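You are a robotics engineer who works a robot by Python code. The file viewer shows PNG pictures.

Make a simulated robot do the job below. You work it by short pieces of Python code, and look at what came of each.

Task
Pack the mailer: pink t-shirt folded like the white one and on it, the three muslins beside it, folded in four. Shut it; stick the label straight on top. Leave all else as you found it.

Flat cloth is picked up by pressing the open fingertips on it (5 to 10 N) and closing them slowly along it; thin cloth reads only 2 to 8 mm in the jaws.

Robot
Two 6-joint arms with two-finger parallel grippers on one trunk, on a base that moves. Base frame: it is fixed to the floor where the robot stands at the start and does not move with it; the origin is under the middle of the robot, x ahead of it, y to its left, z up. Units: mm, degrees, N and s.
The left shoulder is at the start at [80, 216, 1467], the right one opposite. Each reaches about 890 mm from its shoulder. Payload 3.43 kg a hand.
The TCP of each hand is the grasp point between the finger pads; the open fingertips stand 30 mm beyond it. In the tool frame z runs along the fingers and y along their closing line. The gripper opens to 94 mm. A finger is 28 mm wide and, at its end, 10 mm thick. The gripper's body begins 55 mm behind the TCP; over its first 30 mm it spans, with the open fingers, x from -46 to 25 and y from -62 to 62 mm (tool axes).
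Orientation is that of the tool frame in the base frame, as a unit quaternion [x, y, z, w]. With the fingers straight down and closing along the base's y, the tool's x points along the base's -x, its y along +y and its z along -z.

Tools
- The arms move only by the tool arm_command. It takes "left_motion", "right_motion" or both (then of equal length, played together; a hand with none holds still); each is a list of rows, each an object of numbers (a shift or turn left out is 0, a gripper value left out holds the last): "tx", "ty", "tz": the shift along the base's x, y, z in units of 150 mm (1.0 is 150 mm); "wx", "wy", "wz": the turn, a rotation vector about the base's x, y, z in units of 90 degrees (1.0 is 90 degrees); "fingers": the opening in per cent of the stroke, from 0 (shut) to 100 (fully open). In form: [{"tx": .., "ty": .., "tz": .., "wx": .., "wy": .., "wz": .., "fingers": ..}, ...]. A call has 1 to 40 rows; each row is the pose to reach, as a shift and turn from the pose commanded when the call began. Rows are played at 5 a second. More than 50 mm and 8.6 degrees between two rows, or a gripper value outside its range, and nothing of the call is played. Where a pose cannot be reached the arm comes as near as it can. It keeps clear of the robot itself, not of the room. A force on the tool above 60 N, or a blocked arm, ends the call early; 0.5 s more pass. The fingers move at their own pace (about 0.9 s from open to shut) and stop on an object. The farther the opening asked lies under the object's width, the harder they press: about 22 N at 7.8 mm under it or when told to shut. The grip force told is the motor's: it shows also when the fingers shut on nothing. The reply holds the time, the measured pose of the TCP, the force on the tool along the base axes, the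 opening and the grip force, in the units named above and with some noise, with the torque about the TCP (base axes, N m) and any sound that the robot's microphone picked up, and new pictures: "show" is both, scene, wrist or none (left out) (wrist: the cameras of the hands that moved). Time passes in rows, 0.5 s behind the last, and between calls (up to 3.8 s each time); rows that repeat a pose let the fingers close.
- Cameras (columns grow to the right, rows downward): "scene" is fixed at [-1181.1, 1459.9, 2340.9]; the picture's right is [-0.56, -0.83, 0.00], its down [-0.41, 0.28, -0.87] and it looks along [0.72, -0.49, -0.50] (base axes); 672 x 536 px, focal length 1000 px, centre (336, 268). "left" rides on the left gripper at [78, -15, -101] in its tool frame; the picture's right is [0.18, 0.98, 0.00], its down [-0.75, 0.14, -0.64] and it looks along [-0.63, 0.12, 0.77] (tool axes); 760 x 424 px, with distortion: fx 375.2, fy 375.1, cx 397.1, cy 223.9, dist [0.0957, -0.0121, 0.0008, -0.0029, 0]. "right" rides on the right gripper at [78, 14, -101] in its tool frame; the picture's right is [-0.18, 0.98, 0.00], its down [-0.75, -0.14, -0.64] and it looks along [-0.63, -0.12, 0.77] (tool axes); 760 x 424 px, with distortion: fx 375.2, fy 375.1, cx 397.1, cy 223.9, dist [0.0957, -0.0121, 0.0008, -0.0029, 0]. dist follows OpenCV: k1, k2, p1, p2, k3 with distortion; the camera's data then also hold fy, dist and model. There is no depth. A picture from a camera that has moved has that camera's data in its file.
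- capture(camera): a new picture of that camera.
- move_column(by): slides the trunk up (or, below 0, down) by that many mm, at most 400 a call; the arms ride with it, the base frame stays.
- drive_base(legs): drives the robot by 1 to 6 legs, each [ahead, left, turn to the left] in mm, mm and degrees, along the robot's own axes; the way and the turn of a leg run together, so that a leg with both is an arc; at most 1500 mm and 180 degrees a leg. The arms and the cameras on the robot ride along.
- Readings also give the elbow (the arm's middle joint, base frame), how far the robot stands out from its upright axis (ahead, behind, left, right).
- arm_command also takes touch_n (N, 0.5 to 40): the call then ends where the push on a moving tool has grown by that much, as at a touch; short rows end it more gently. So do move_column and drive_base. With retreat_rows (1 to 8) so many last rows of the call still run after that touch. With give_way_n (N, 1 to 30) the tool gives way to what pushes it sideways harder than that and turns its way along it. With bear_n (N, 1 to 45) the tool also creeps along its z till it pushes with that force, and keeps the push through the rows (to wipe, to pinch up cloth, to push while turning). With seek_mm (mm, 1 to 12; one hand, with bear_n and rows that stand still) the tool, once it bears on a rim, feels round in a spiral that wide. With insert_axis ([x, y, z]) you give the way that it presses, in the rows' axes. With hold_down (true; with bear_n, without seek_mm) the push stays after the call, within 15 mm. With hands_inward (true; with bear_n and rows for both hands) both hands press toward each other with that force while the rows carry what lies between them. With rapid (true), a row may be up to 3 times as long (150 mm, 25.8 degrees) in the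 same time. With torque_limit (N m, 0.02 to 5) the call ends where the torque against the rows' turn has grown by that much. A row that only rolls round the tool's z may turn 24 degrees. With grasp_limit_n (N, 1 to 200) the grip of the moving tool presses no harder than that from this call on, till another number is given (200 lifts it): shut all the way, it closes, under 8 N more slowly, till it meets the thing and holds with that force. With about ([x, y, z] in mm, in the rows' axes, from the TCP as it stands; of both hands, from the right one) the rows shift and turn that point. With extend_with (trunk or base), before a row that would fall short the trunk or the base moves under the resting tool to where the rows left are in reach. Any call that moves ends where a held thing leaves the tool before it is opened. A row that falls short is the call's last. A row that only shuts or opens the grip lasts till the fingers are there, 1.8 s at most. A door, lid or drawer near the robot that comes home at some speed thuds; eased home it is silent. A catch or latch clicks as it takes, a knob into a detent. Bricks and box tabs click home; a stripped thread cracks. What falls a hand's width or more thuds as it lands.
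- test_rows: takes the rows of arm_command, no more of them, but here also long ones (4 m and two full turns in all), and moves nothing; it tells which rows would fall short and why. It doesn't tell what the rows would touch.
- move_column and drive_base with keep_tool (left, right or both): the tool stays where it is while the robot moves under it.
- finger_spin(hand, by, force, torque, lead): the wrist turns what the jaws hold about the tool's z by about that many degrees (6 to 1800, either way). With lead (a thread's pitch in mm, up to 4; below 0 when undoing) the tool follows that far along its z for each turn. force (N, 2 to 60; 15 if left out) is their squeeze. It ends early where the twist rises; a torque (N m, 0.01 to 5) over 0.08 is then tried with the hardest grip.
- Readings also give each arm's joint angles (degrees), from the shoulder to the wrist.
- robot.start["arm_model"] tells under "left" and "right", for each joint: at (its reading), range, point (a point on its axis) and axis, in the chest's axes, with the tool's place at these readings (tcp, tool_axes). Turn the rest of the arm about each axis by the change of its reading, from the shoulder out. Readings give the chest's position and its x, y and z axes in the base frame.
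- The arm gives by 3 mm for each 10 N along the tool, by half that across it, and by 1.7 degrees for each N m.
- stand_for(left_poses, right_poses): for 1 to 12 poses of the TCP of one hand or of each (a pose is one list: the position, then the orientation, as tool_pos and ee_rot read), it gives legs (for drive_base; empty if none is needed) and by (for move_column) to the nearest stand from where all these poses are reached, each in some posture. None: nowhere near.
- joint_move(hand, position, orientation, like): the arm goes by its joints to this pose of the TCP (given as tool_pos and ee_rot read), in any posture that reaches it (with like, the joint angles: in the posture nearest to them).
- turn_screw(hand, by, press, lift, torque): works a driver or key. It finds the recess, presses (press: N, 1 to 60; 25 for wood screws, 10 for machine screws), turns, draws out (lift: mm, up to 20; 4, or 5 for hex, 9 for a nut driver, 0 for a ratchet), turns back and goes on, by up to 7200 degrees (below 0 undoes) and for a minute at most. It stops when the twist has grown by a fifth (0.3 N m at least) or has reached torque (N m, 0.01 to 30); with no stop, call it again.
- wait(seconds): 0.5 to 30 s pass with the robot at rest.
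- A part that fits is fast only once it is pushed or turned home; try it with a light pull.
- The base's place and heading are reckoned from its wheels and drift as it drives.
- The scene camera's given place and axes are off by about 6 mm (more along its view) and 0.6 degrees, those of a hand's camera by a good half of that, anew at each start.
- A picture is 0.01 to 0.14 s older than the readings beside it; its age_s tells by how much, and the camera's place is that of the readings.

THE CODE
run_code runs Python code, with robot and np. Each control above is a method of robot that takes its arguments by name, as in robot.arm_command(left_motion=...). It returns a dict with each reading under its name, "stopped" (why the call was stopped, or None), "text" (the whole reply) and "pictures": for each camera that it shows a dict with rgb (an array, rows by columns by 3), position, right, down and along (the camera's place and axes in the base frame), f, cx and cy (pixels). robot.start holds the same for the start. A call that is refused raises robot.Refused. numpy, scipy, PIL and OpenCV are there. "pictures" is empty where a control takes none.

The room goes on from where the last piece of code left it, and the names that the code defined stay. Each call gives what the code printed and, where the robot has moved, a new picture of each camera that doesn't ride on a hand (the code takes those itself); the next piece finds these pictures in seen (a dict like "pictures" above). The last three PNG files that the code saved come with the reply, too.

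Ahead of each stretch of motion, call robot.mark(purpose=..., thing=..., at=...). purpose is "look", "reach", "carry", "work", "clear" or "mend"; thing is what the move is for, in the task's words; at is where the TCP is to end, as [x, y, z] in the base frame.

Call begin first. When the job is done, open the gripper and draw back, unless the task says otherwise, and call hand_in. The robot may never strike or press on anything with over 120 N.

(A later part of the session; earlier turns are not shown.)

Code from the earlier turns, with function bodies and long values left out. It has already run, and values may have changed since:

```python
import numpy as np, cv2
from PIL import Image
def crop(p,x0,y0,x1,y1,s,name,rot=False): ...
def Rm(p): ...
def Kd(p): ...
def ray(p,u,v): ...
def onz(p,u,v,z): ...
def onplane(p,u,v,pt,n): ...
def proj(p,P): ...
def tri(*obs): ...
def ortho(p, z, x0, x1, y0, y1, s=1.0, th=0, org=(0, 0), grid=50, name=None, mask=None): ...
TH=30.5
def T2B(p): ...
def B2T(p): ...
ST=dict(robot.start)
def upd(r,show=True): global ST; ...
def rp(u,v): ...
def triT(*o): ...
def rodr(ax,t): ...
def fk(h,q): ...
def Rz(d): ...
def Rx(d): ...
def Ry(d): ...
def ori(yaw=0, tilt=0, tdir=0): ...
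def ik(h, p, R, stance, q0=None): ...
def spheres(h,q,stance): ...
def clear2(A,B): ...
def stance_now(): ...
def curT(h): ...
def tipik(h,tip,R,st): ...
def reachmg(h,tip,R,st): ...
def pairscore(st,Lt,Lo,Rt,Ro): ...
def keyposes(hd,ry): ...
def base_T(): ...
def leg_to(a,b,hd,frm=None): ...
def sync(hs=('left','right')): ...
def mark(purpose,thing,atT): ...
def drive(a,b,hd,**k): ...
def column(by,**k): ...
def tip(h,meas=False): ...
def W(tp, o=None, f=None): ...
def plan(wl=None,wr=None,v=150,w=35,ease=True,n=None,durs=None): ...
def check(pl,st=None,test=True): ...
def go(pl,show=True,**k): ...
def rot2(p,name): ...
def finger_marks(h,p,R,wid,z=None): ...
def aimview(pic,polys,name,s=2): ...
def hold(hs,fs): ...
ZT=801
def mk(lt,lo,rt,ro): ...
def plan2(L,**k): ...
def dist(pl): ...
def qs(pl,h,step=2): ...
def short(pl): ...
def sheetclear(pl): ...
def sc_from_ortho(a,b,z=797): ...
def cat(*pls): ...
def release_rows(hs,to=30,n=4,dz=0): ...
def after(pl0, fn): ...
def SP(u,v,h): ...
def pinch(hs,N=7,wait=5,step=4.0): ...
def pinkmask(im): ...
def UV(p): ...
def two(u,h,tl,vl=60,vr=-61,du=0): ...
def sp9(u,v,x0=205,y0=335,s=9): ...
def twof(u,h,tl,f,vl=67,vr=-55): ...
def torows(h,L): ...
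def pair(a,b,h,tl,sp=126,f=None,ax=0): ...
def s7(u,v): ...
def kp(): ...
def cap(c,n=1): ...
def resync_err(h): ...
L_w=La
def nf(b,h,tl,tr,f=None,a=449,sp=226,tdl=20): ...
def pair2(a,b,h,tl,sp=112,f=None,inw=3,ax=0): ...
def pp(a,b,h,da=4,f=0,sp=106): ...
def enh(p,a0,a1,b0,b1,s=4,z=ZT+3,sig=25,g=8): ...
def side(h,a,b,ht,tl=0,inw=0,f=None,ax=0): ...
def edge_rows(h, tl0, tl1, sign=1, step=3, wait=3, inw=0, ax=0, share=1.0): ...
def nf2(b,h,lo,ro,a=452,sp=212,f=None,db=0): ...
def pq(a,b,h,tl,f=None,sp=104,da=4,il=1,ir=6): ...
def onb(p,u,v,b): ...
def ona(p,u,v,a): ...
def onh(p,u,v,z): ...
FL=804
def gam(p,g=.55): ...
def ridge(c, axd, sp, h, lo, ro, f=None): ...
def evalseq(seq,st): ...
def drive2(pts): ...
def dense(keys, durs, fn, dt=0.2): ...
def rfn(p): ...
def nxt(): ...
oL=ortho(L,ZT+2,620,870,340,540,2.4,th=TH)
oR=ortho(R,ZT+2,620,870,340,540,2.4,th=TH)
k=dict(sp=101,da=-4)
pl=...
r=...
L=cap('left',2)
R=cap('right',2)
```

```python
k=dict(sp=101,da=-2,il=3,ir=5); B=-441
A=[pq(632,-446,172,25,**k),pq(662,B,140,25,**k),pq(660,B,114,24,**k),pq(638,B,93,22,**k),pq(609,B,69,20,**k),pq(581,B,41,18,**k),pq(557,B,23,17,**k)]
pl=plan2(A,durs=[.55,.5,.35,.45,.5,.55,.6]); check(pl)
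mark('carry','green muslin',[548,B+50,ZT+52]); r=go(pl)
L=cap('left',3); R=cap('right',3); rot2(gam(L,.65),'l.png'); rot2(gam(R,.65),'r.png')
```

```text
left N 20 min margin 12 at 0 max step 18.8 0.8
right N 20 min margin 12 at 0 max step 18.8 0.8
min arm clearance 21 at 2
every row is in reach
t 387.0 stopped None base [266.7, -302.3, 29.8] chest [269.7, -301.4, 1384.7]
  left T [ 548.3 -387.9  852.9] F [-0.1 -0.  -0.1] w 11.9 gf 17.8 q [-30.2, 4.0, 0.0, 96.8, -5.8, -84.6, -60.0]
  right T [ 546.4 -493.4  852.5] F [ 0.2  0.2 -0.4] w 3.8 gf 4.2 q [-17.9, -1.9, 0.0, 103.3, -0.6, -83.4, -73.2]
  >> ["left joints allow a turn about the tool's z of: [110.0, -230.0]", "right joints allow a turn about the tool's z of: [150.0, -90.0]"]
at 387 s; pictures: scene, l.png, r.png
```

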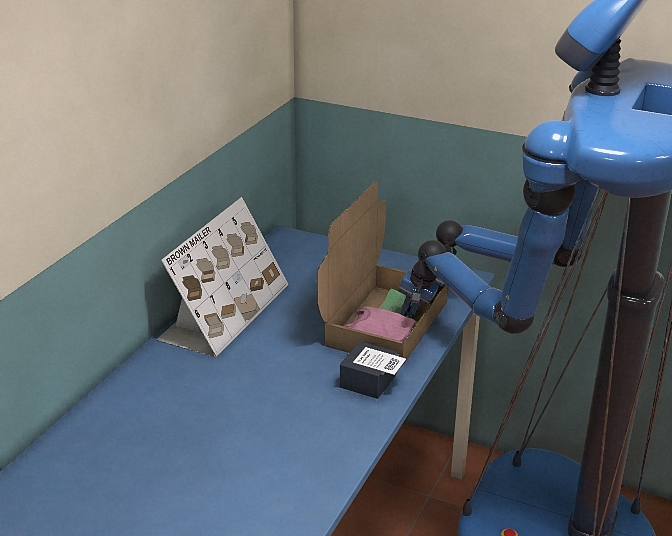

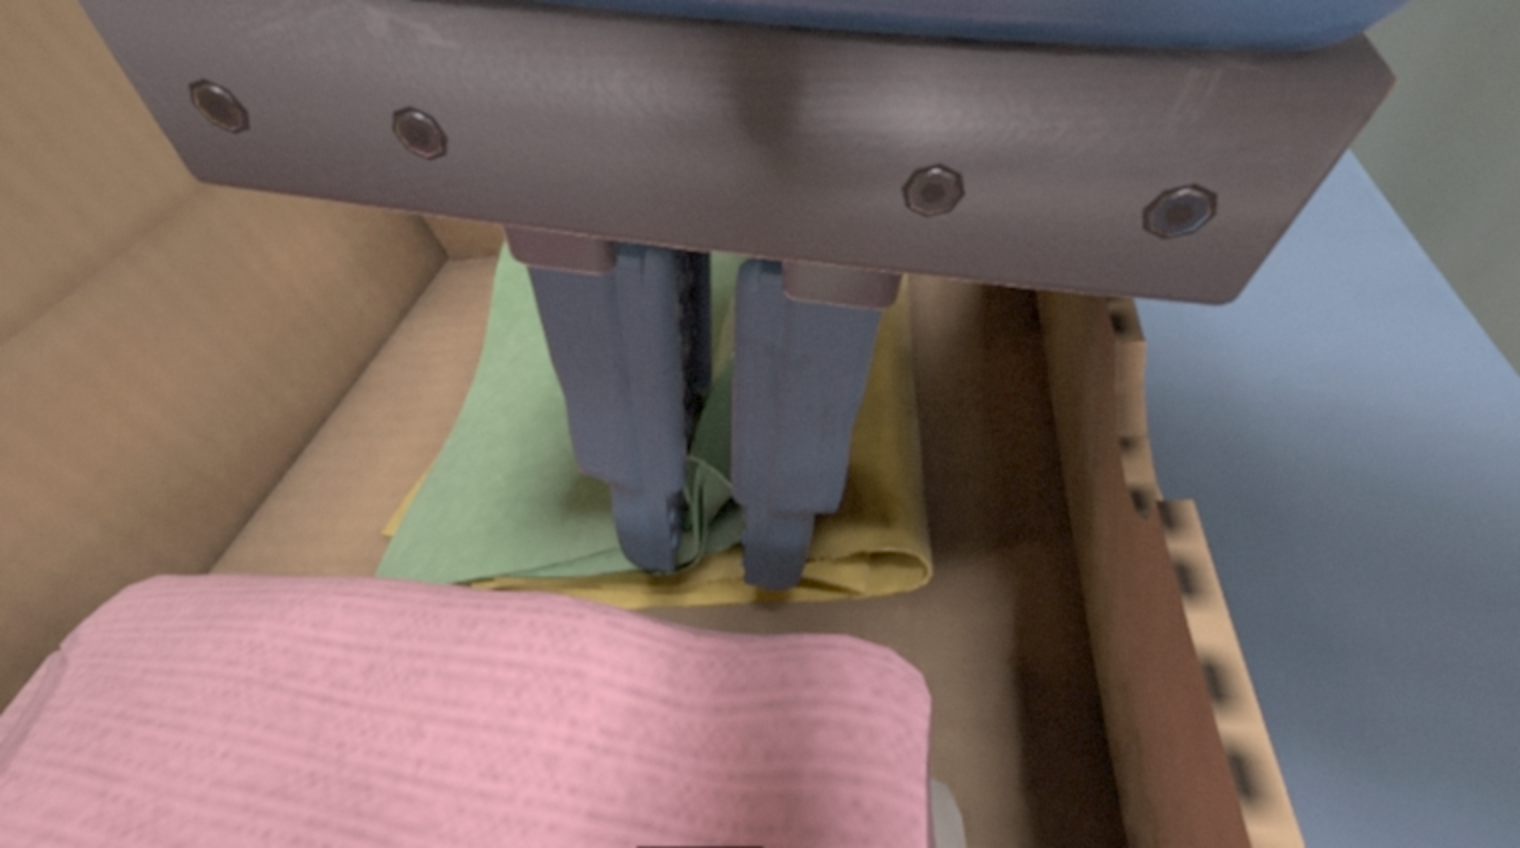

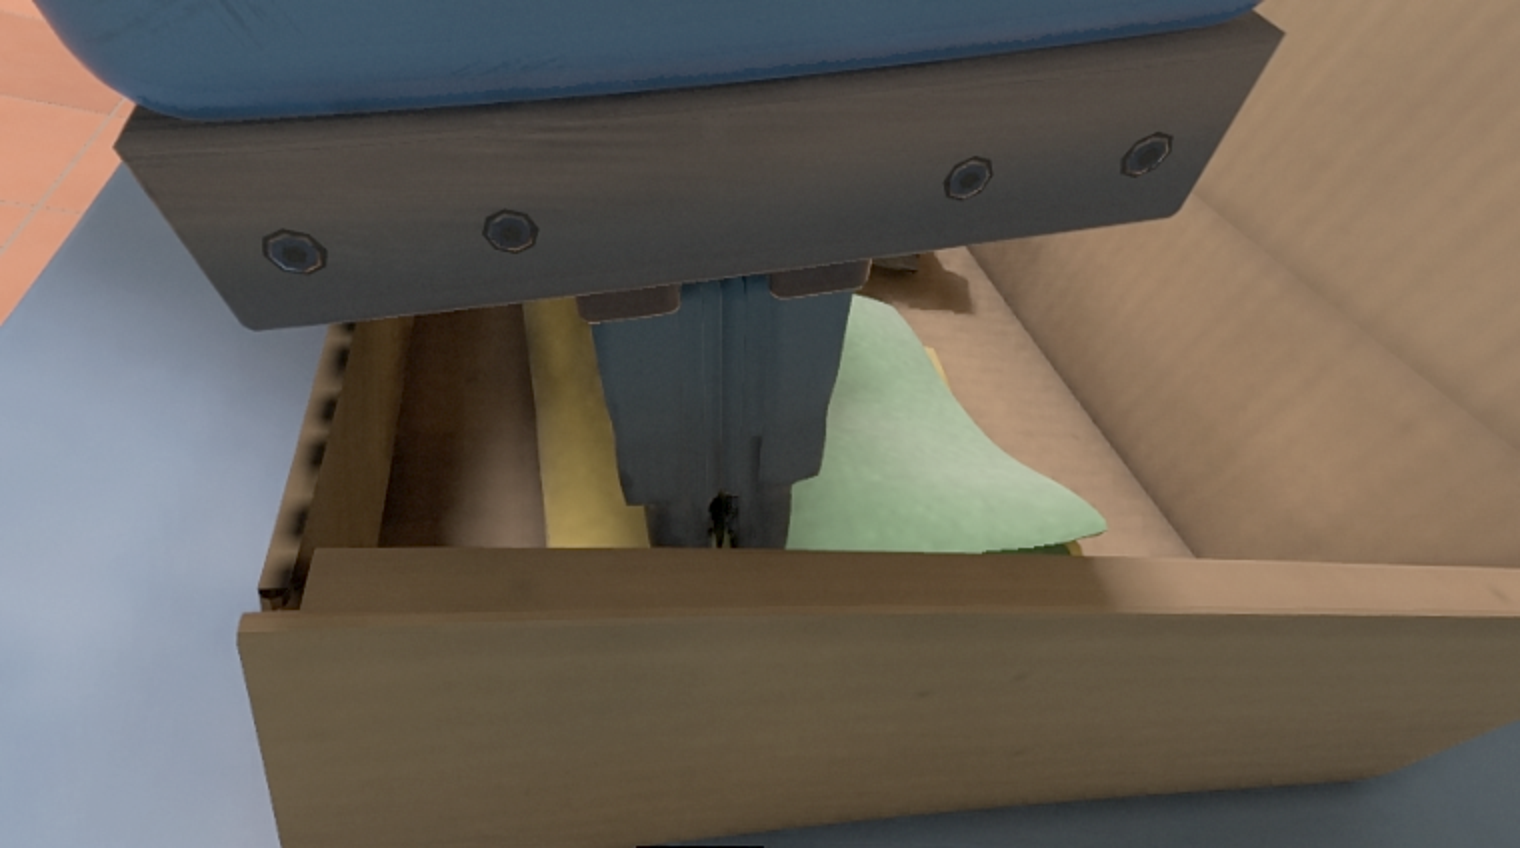

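```python
A=[pq(556,B,23,17,f=16,**k),pq(552,B,24,15,f=25,**k),pq(541,B,26,10,f=24,**k),pq(536,B,54,10,f=24,**k),pq(546,B,92,14,f=30,**k),pq(575,B,135,18,f=44,**k)]
p2=plan2(A,durs=[.5,.4,.45,.5,.45,.5]); check(p2)
mark('clear','green muslin',[566,B+50,ZT+163]); r=go(p2)
L=cap('left',4); R=cap('right',4); rot2(gam(L,.7),'l.png'); rot2(gam(R,.7),'r.png')
oL=ortho(gam(L,.7),815,480,720,-545,-335,2.6,th=TH); oR=ortho(gam(R,.7),815,480,720,-545,-335,2.6,th=TH)
Image.fromarray(np.hstack([oL,oR])).save('o.png')
```

```text
left N 16 min margin 13 at 14 max step 18.6 2.1
right N 16 min margin 13 at 14 max step 18.6 2.1
min arm clearance 21 at 0
every row is in reach
t 392.4 stopped None base [266.7, -302.3, 29.8] chest [270.0, -301.2, 1384.7]
  left T [ 565.7 -387.4  964.5] F [0.7 0.  0. ] w 45.1 gf 0.1 q [-29.3, 9.8, 0.0, 110.0, -6.3, -102.2, -63.1]
  right T [ 563.5 -492.9  964.3] F [-1.7  1.  -0.8] w 45.1 gf 0.0 q [-17.2, 4.5, 0.0, 116.5, -0.4, -102.1, -74.2]
  >> ["left joints allow a turn about the tool's z of: [110.0, -230.0]", "right joints allow a turn about the tool's z of: [150.0, -90.0]"]
at 392 s; pictures: scene, l.png, r.png, o.png
```

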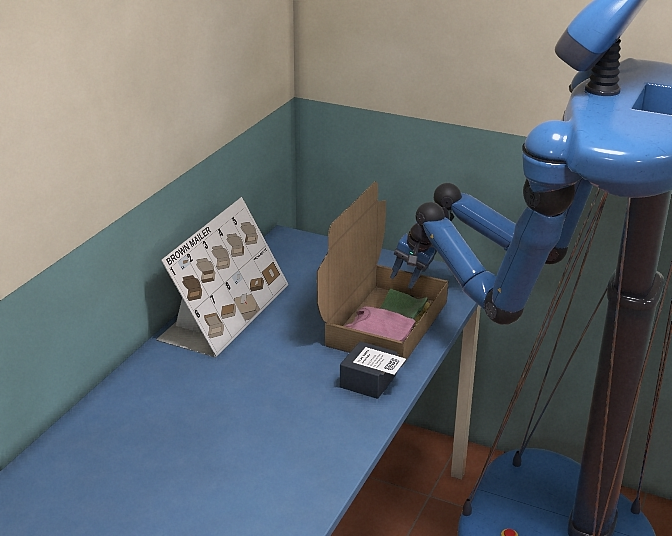

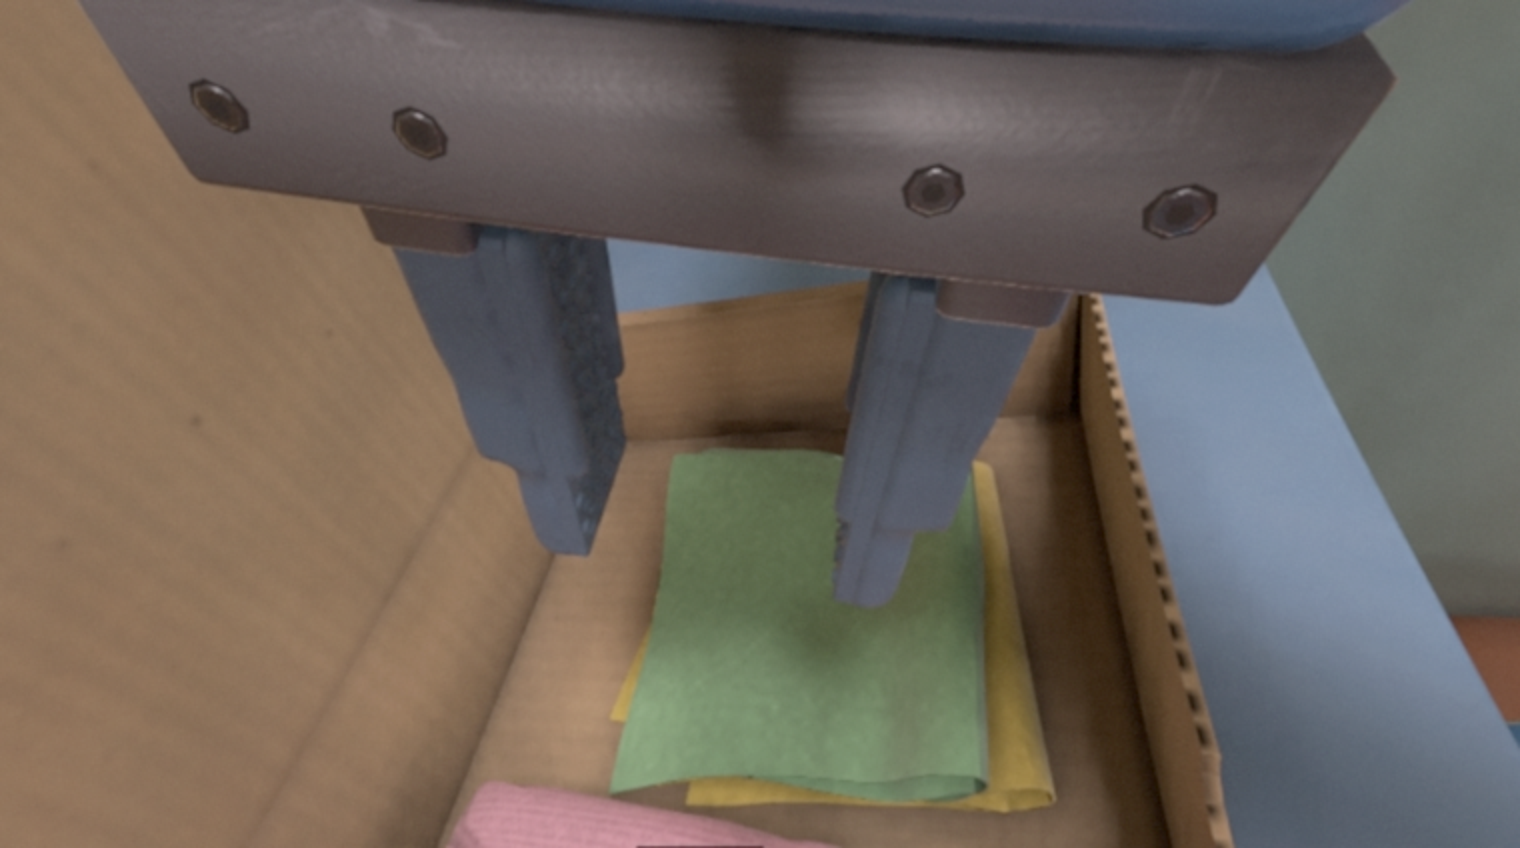

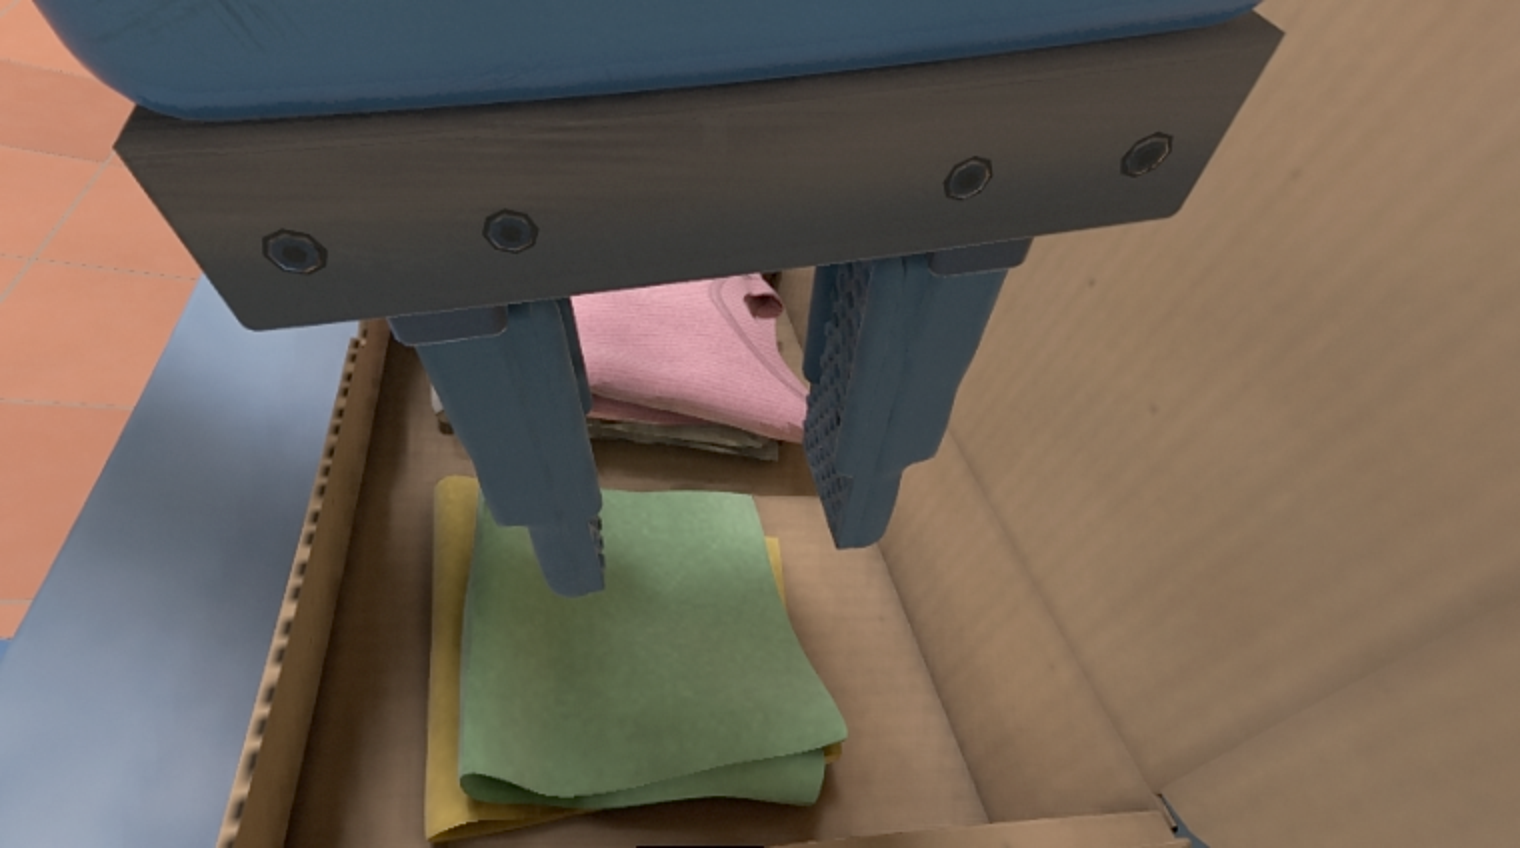

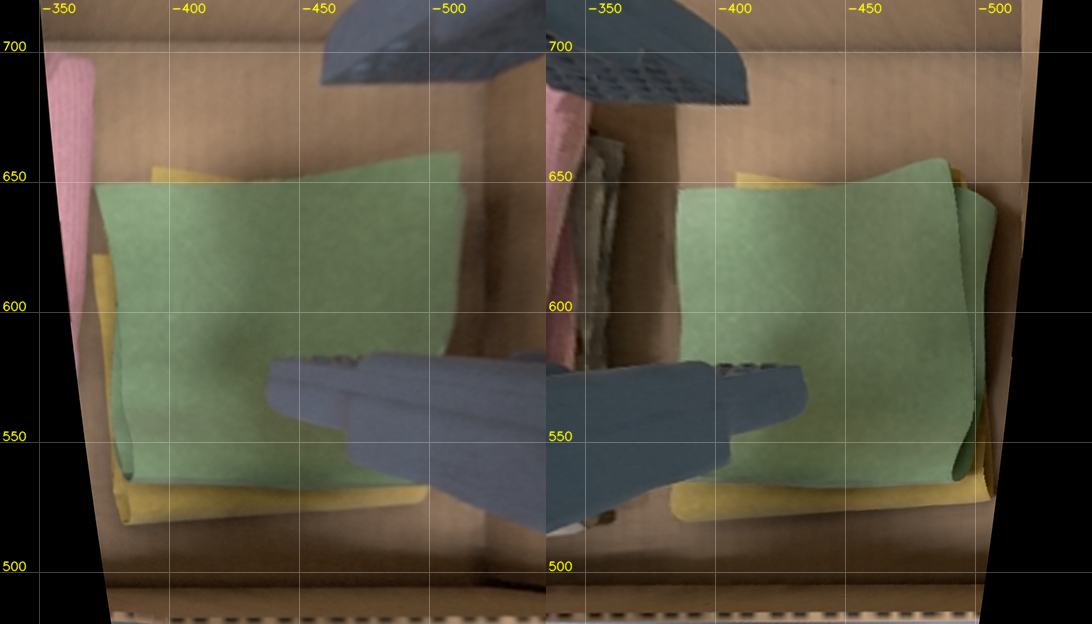

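```python
rot2(L_w,'l.png'); im=ortho(L_w,ZT+8,450,820,620,1000,2.2,th=TH,name='o.png')
print(B2T(L_w['position']))
```

```text
[ 596.7  597.8 1048.3]
at 392 s; pictures: l.png, o.png
```

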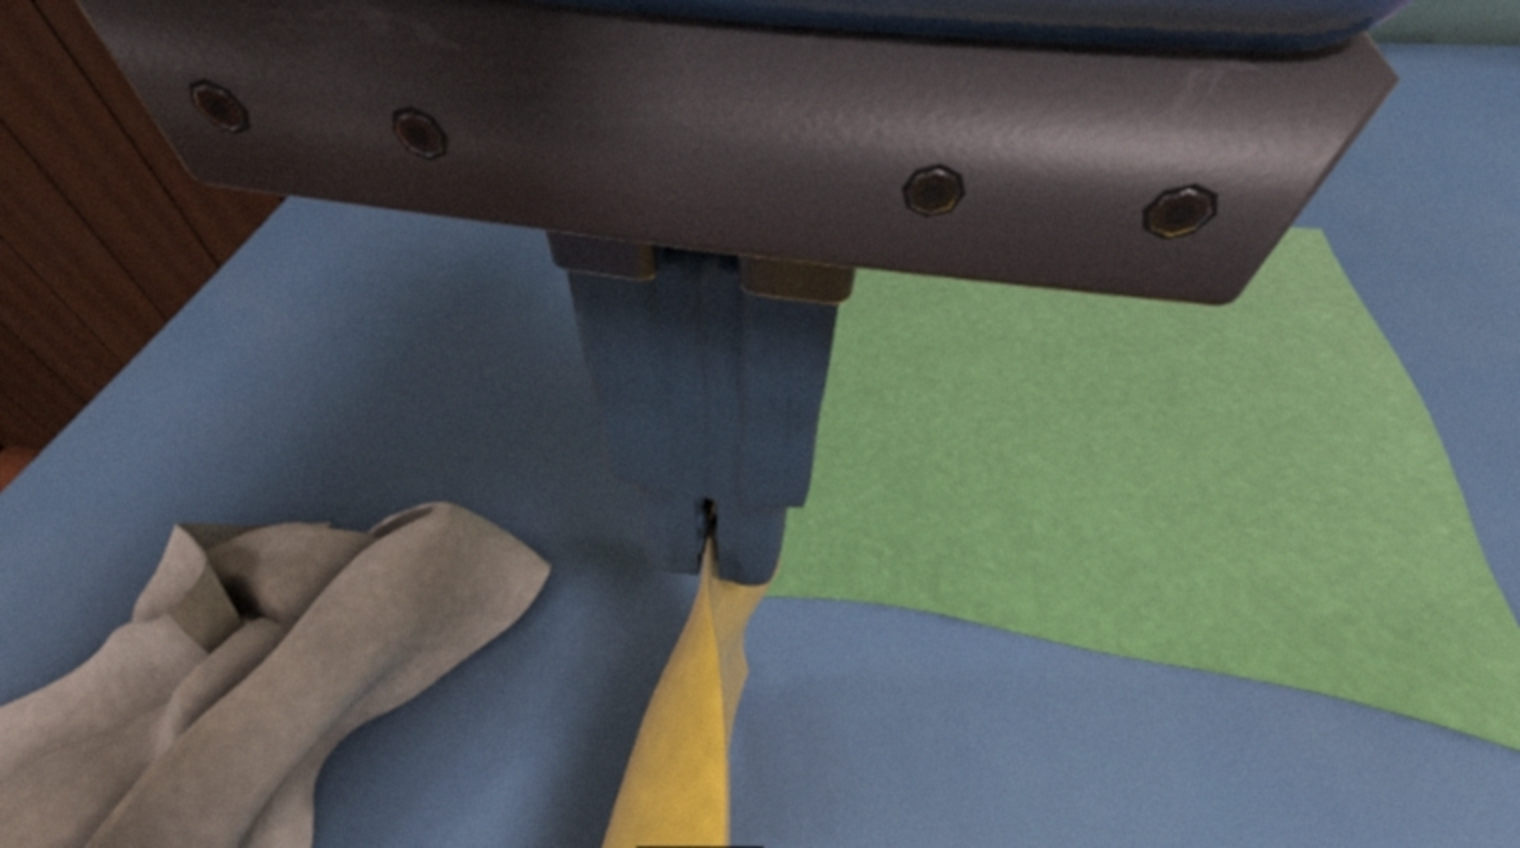

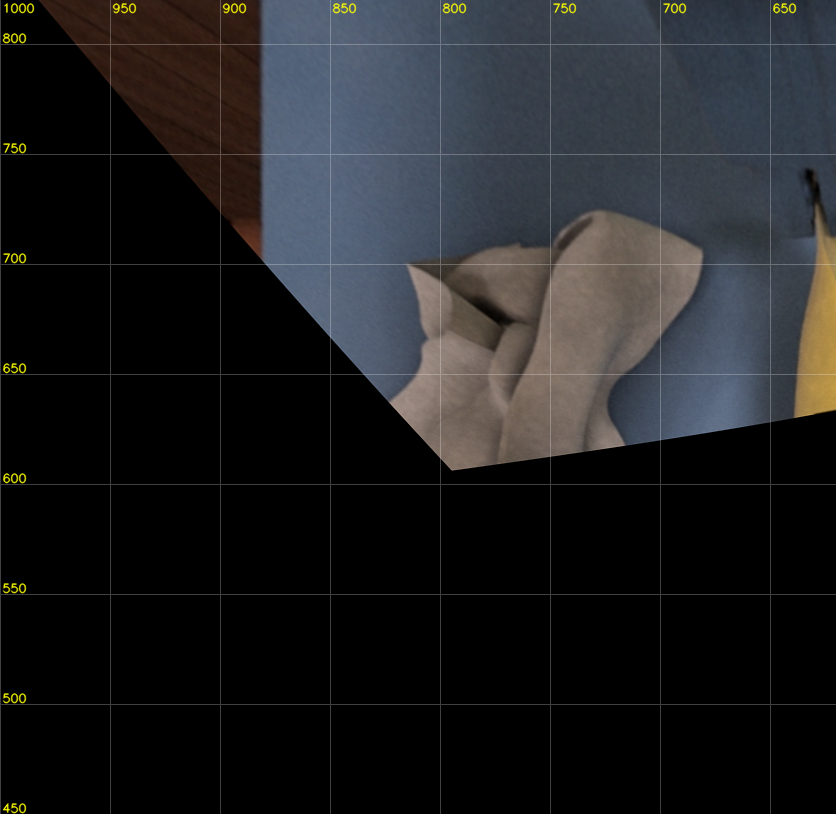

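```python
mark('reach','cream muslin',[600,790,ZT+163])
r=drive(100,780,0)
L=cap('left',4); R=cap('right',4); rot2(gam(L,.8),'l.png'); rot2(gam(R,.8),'r.png')
oL=ortho(gam(L,.8),ZT+10,470,760,620,860,2.4,th=TH); oR=ortho(gam(R,.8),ZT+10,470,760,620,860,2.4,th=TH)
Image.fromarray(np.hstack([oL,oR])).save('o.png')
```

```text
t 399.2 stopped None base [-321.8, 725.0, 31.1] chest [-322.1, 725.3, 1384.7]
  left T [576.  807.7 964.4] F [ 1.4 -1.4  1.1] w 45.1 gf 0.1 q [-29.3, 9.8, 0.0, 109.9, -6.3, -102.2, -63.0]
  right T [576.5 702.5 964.5] F [-0.9  0.5 -0.4] w 45.1 gf 0.0 q [-17.1, 4.6, 0.0, 116.5, -0.4, -102.2, -74.2]
base T [ 90.7 788.    0.6]
at 399 s; pictures: scene, l.png, r.png, o.png
```

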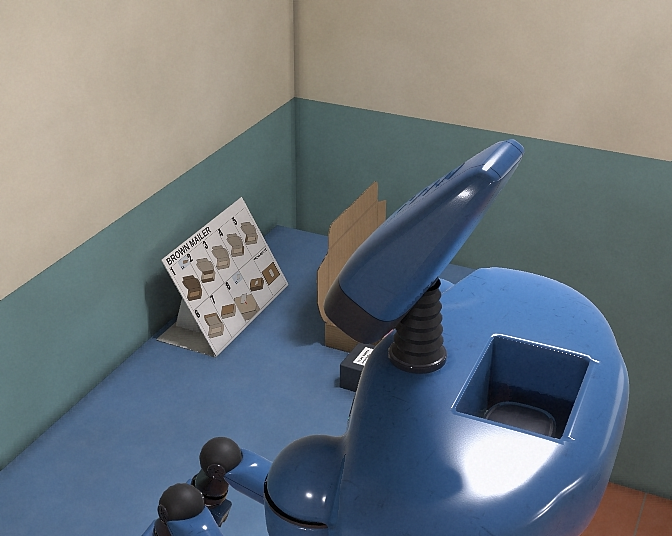

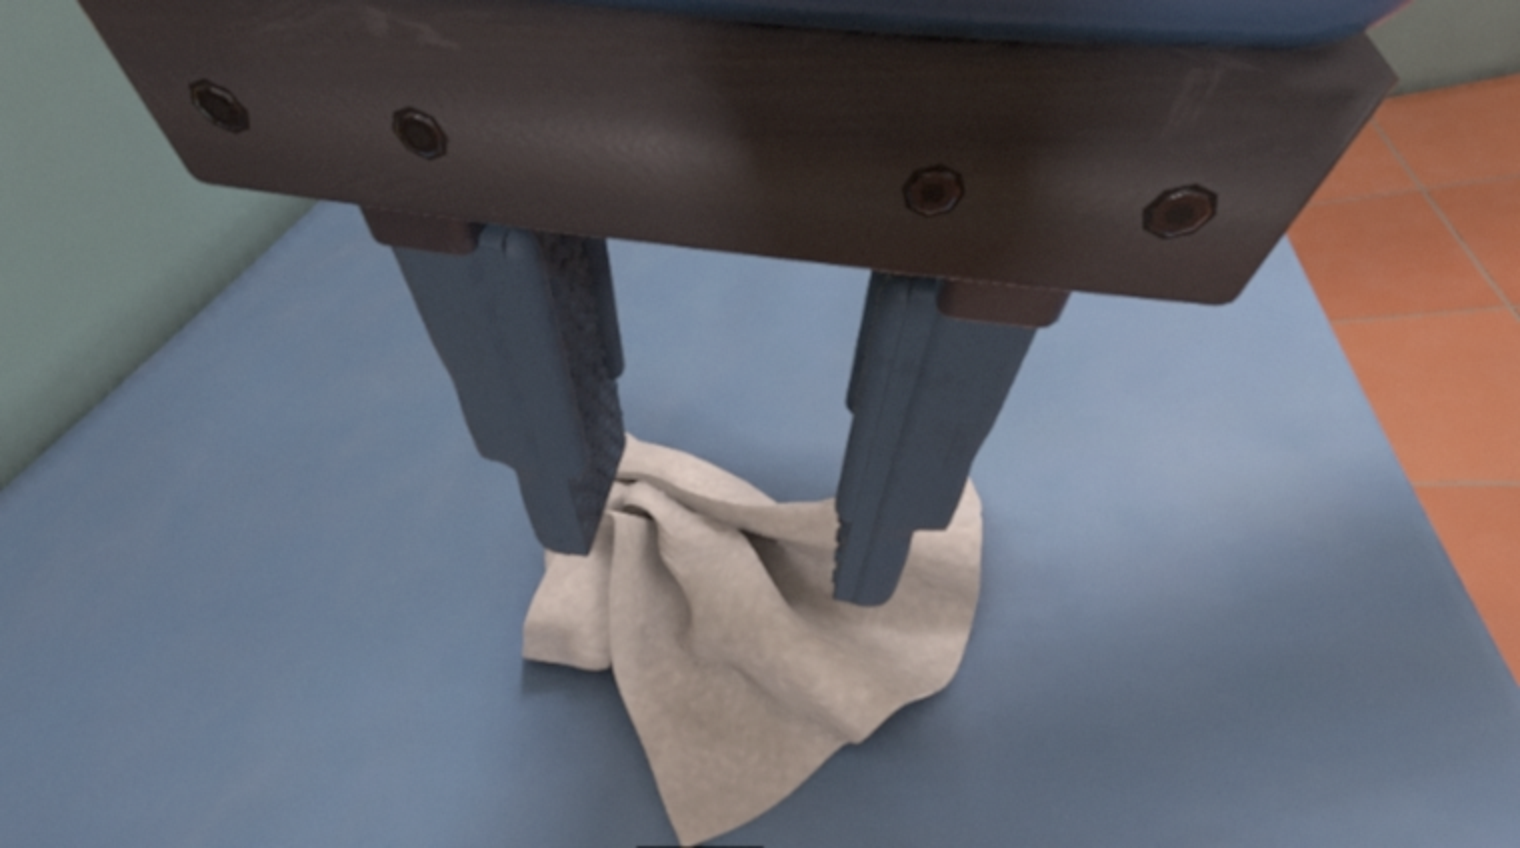

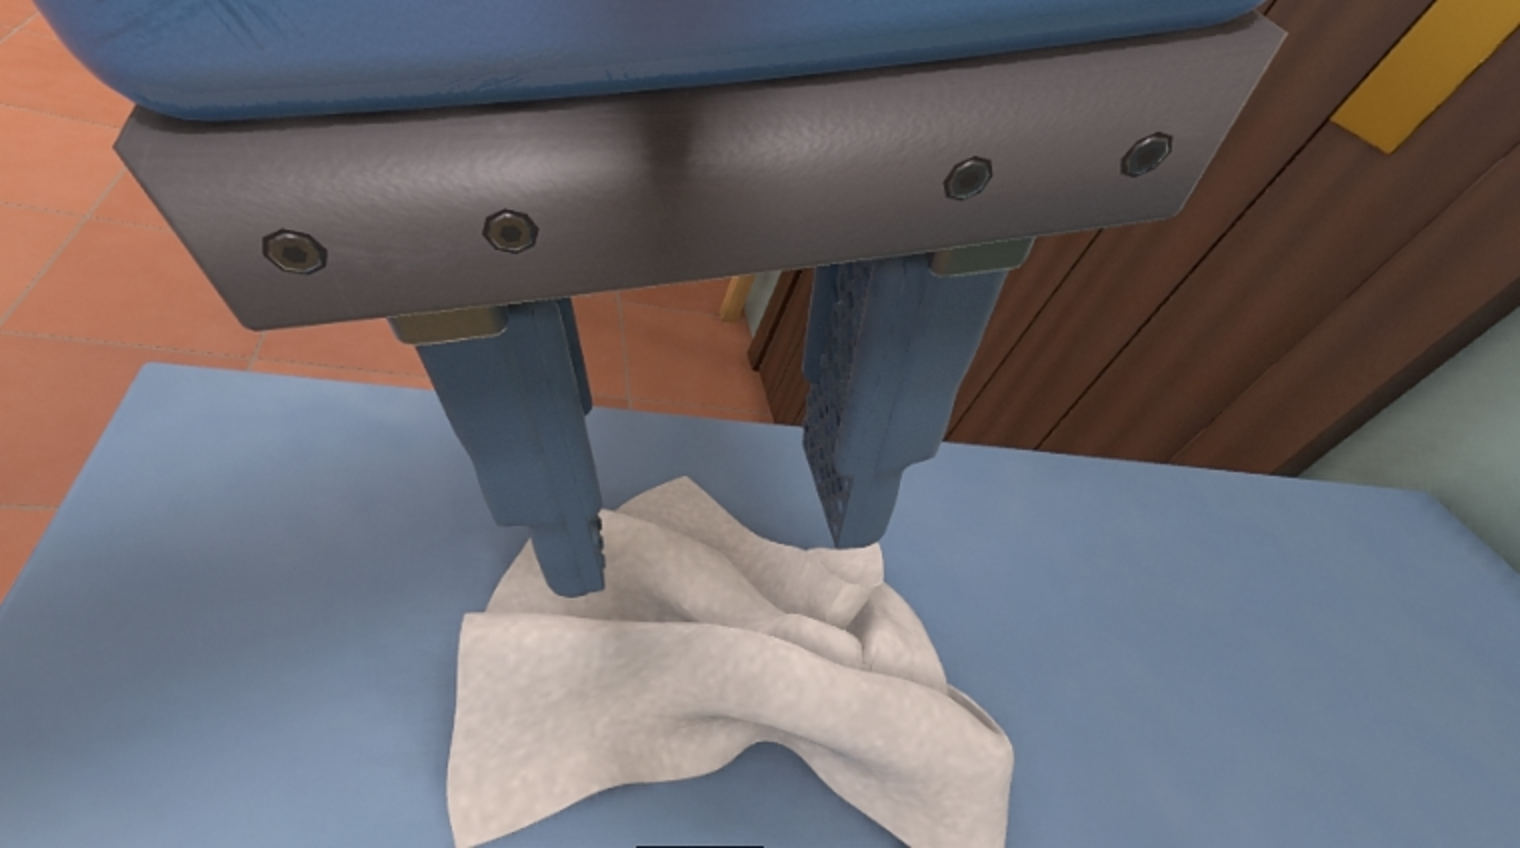

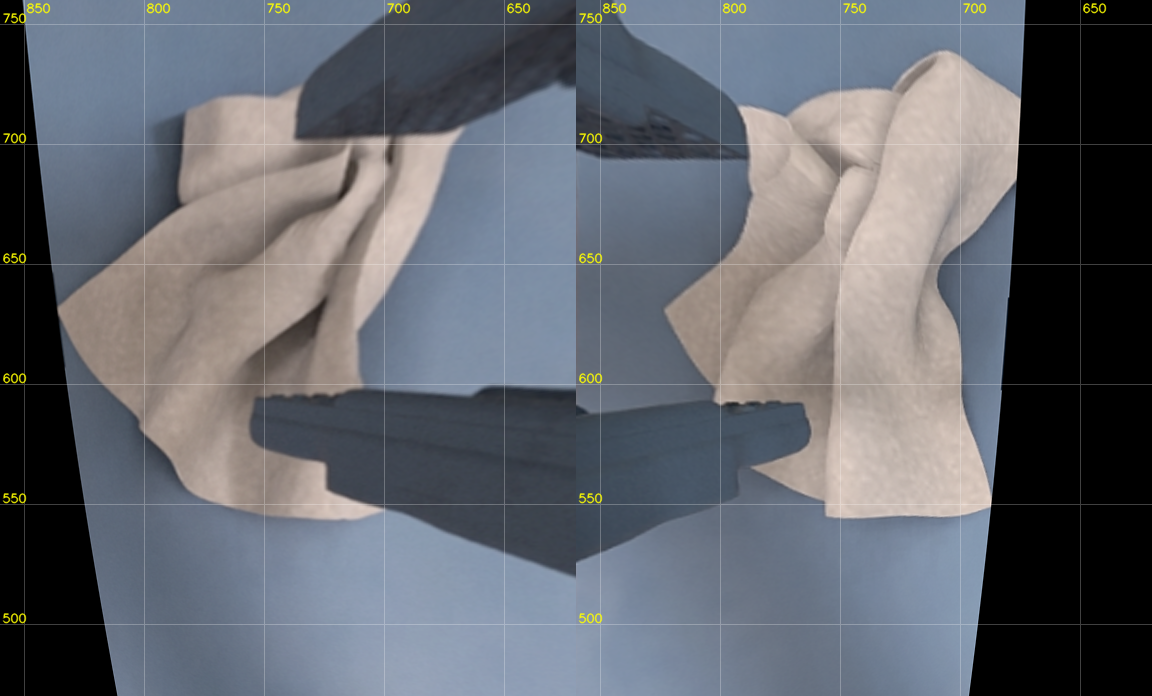

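```python
L=cap('left',10); R=cap('right',10)
def con(p,lo=2,hi=99.5):
    q=dict(p); x=p['rgb'].astype(float); q['rgb']=np.clip((x-60)/(215-60)*255,0,255).astype(np.uint8); return q
x0,y0=rp(1020,847); x1,y1=rp(490,400); crop(con(L),int(x0),0,int(x1),int(y1),4.5,'l.png',rot=True)
x0,y0=rp(1040,847); x1,y1=rp(420,450); crop(con(R),int(x0),0,int(x1),int(y1),4.2,'r.png',rot=True)
print('C1',triT(L,rp(683,847),R,rp(686,477)))
print('kink',triT(L,rp(858,742),R,rp(603,510)))
print('C2',onh(R,457,850,803),onh(R,465,615,815))
```

```text
Traceback (most recent call last):
  File "code132", line 7, in <module>
    print('C1',triT(L,rp(683,847),R,rp(686,477)))
               ~~~~^^^^^^^^^^^^^^^^^^^^^^^^^^^^^
  File "code8", line 6, in triT
    X,e=tri(*o); return B2T(X),e
        ~~~^^^^
  File "code3", line 24, in tri
    for p,u,v in obs:
        ^^^^^
ValueError: too many values to unpack (expected 3)
at 399 s; pictures: l.png, r.png
```

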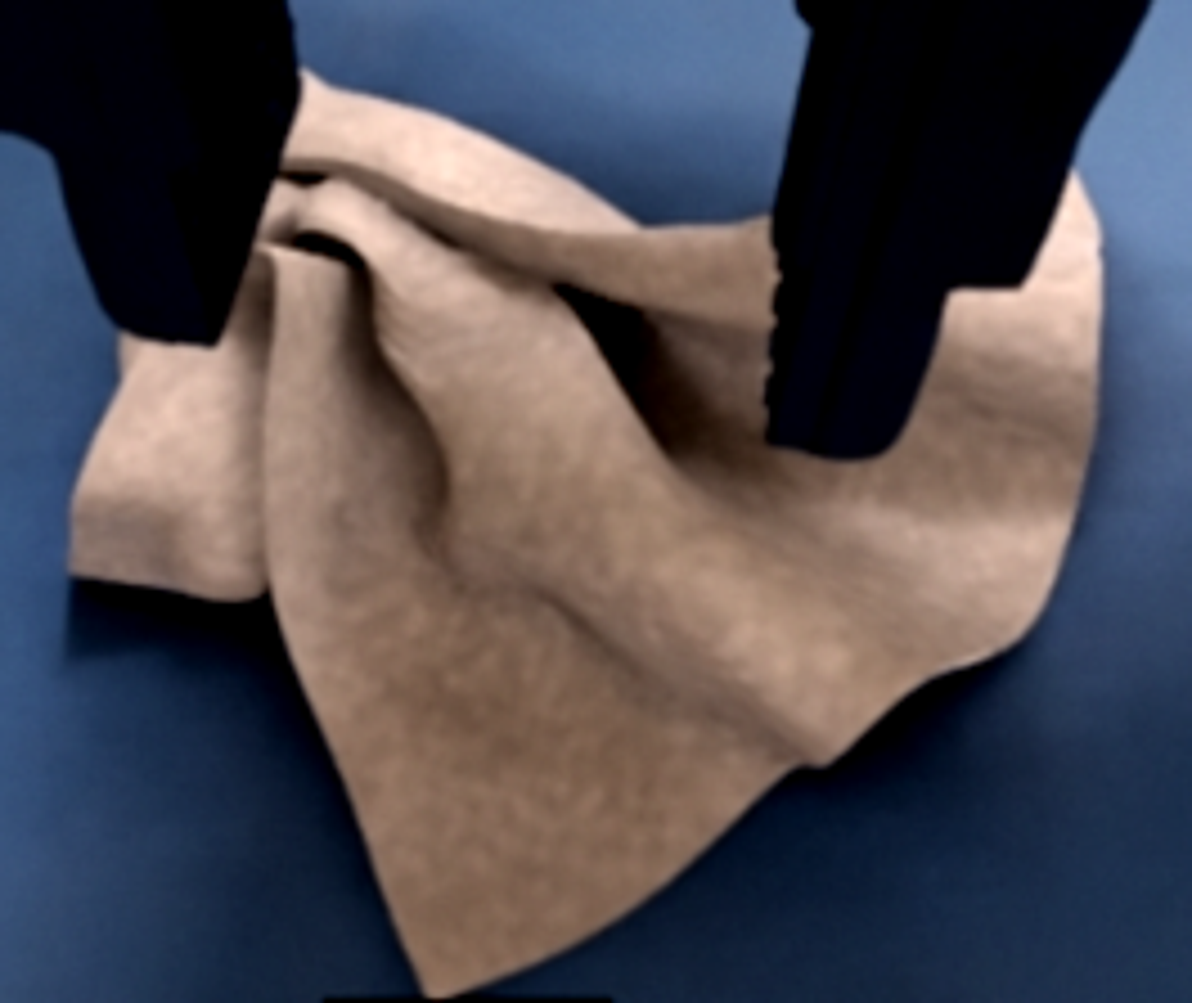

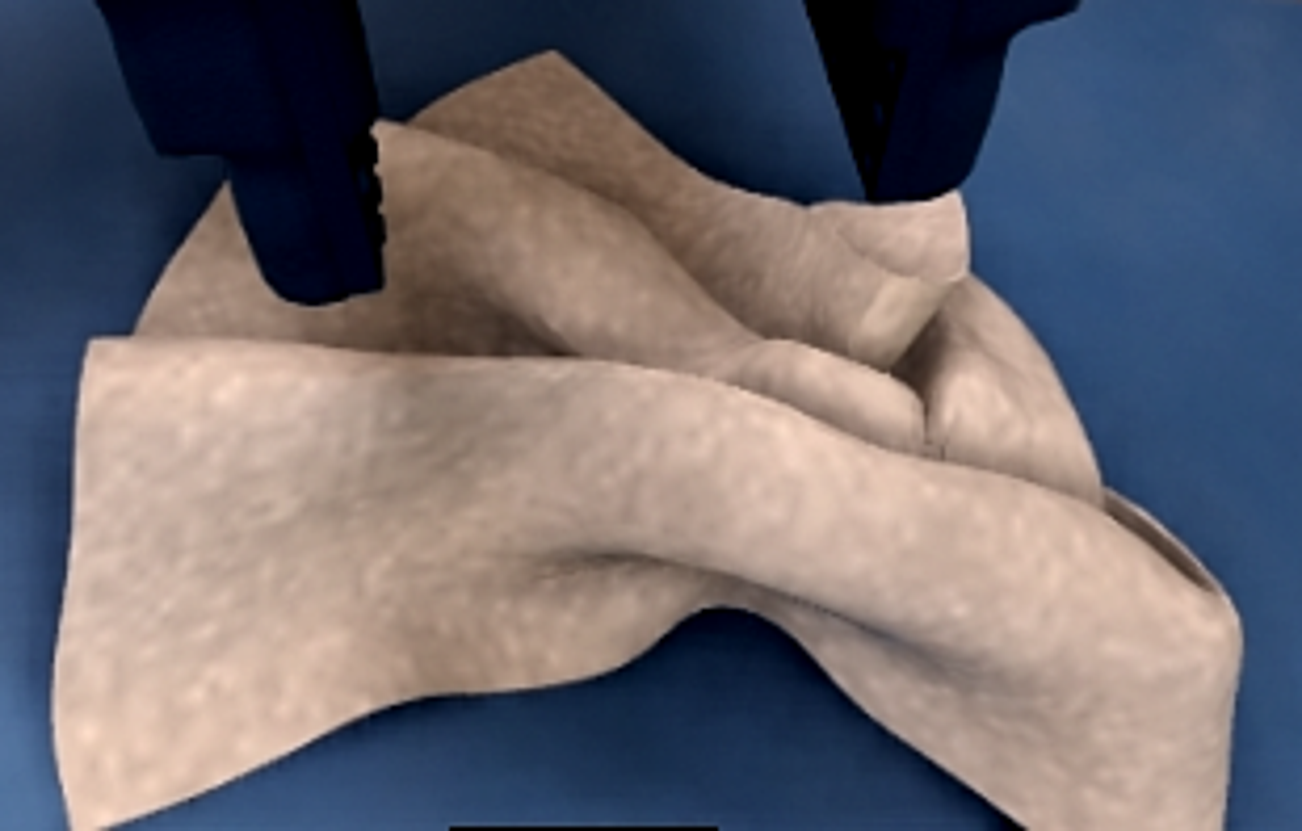

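```python
def t2(pl_,pr_): return triT((L,*rp(*pl_)),(R,*rp(*pr_)))
print('C1',t2((683,847),(686,477)),onh(L,683,847,803))
print('kink',t2((858,742),(603,510)))
for u,v in((770,808),(845,745),(650,765),(612,668),(700,640),(740,665)): print((u,v),onh(L,u,v,803))
for u,v in((457,850),(447,790),(455,700),(530,820),(620,785),(700,775),(560,720),(640,740)): print((u,v),onh(R,u,v,803))
for yl in(-136,-120,-100):
    for yr in(100,90):
        wl=W([640,803,ZT+2],(yl,0,0)); wr=W([578,706,ZT+2],(yr,0,0)); print(yl,yr,end=' '); evalseq([(wl,wr)],stance_now())
```

```text
C1 (array([636.1, 833.4, 798.9]), [0.5, 0.5]) [634.9 834.3 803. ]
kink (array([587.5, 800.9, 811.2]), [5.6, 5.6])
(770, 808) [609.1 820.5 803. ]
(845, 745) [587.5 799.8 803. ]
(650, 765) [652.8 812.7 803. ]
(612, 668) [678.5 780.9 803. ]
(700, 640) [645.4 768.  803. ]
(740, 665) [627.7 776.6 803. ]
(457, 850) [549.5 689.  803. ]
(447, 790) [545.3 704.5 803. ]
(455, 700) [544.8 730.6 803. ]
(530, 820) [568.8 694.6 803. ]
(620, 785) [595.6 702.  803. ]
(700, 775) [621.9 703.4 803. ]
(560, 720) [577.3 722.6 803. ]
(640, 740) [603.  715.1 803. ]
-136 100 [640. 803. 803.] [578. 706. 803.] mg 26 18 cl -8 Lq3,q6 [  63. -113.] Rq [-17.  11.  86.   0. -97. -82.]
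-136 90 [640. 803. 803.] [578. 706. 803.] mg 26 18 cl -5 Lq3,q6 [  63. -113.] Rq [-17.  11.  86.   0. -97. -72.]
-120 100 [640. 803. 803.] [578. 706. 803.] mg 26 18 cl 1 Lq3,q6 [ 63. -97.] Rq [-17.  11.  86.   0. -97. -82.]
-120 90 [640. 803. 803.] [578. 706. 803.] mg 26 18 cl 4 Lq3,q6 [ 63. -97.] Rq [-17.  11.  86.   0. -97. -72.]
-100 100 [640. 803. 803.] [578. 706. 803.] mg 26 18 cl 1 Lq3,q6 [ 63. -77.] Rq [-17.  11.  86.   0. -97. -82.]
-100 90 [640. 803. 803.] [578. 706. 803.] mg 26 18 cl 5 Lq3,q6 [ 63. -77.] Rq [-17.  11.  86.   0. -97. -72.]
at 399 s; pictures: none, as the robot has not moved
```

```python
pl=plan2([(W([612,830,ZT+100],(-112,10,0),40),W([580,707,ZT+80],(96,8,0),40)),
          (W([640,845,ZT+65],(-132,2,0),37),W([576,709,ZT+35],(100,0,0),38)),
          (W([642,846,ZT+55],(-136,0,0),36),W([576,709,ZT+8],(100,0,0),38))],durs=[.7,.7,.45]); check(pl)
mark('reach','cream muslin',[576,709,ZT+32]); r=go(pl,show=False)
R0=cap('right',2)
r=pinch(['right'],9,3,3)
L=cap('left',3); R=cap('right',3); rot2(gam(R0,.8),'r0.png'); rot2(gam(L,.8),'l.png'); rot2(gam(R,.8),'r.png')
```

```text
left N 11 min margin 12 at 1 max step 15.9 6.6
right N 11 min margin 11 at 3 max step 14.7 3.3
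min arm clearance 17 at 3
every row is in reach
  >> ["left joints allow a turn about the tool's z of: [50.0, -290.0]", "right joints allow a turn about the tool's z of: [250.0, -90.0]"]
t 407.5 stopped None base [-321.8, 725.1, 31.1] chest [-324.2, 725.6, 1384.8]
  left T [641.2 847.2 886.5] F [-0.8 -0.8  1.2] w 35.0 gf 0.1 q [-19.2, 24.0, 0.0, 76.6, 0.1, -100.6, -117.4]
  right T [576.  710.3 831.6] F [-1.3 -1.9 10.1] w 2.4 gf 15.4 q [-17.9, 11.0, 0.0, 85.7, -0.1, -96.4, -81.5]
  >> ["right joints allow a turn about the tool's z of: [250.0, -90.0]"]
at 408 s; pictures: scene, r0.png, l.png, r.png
```

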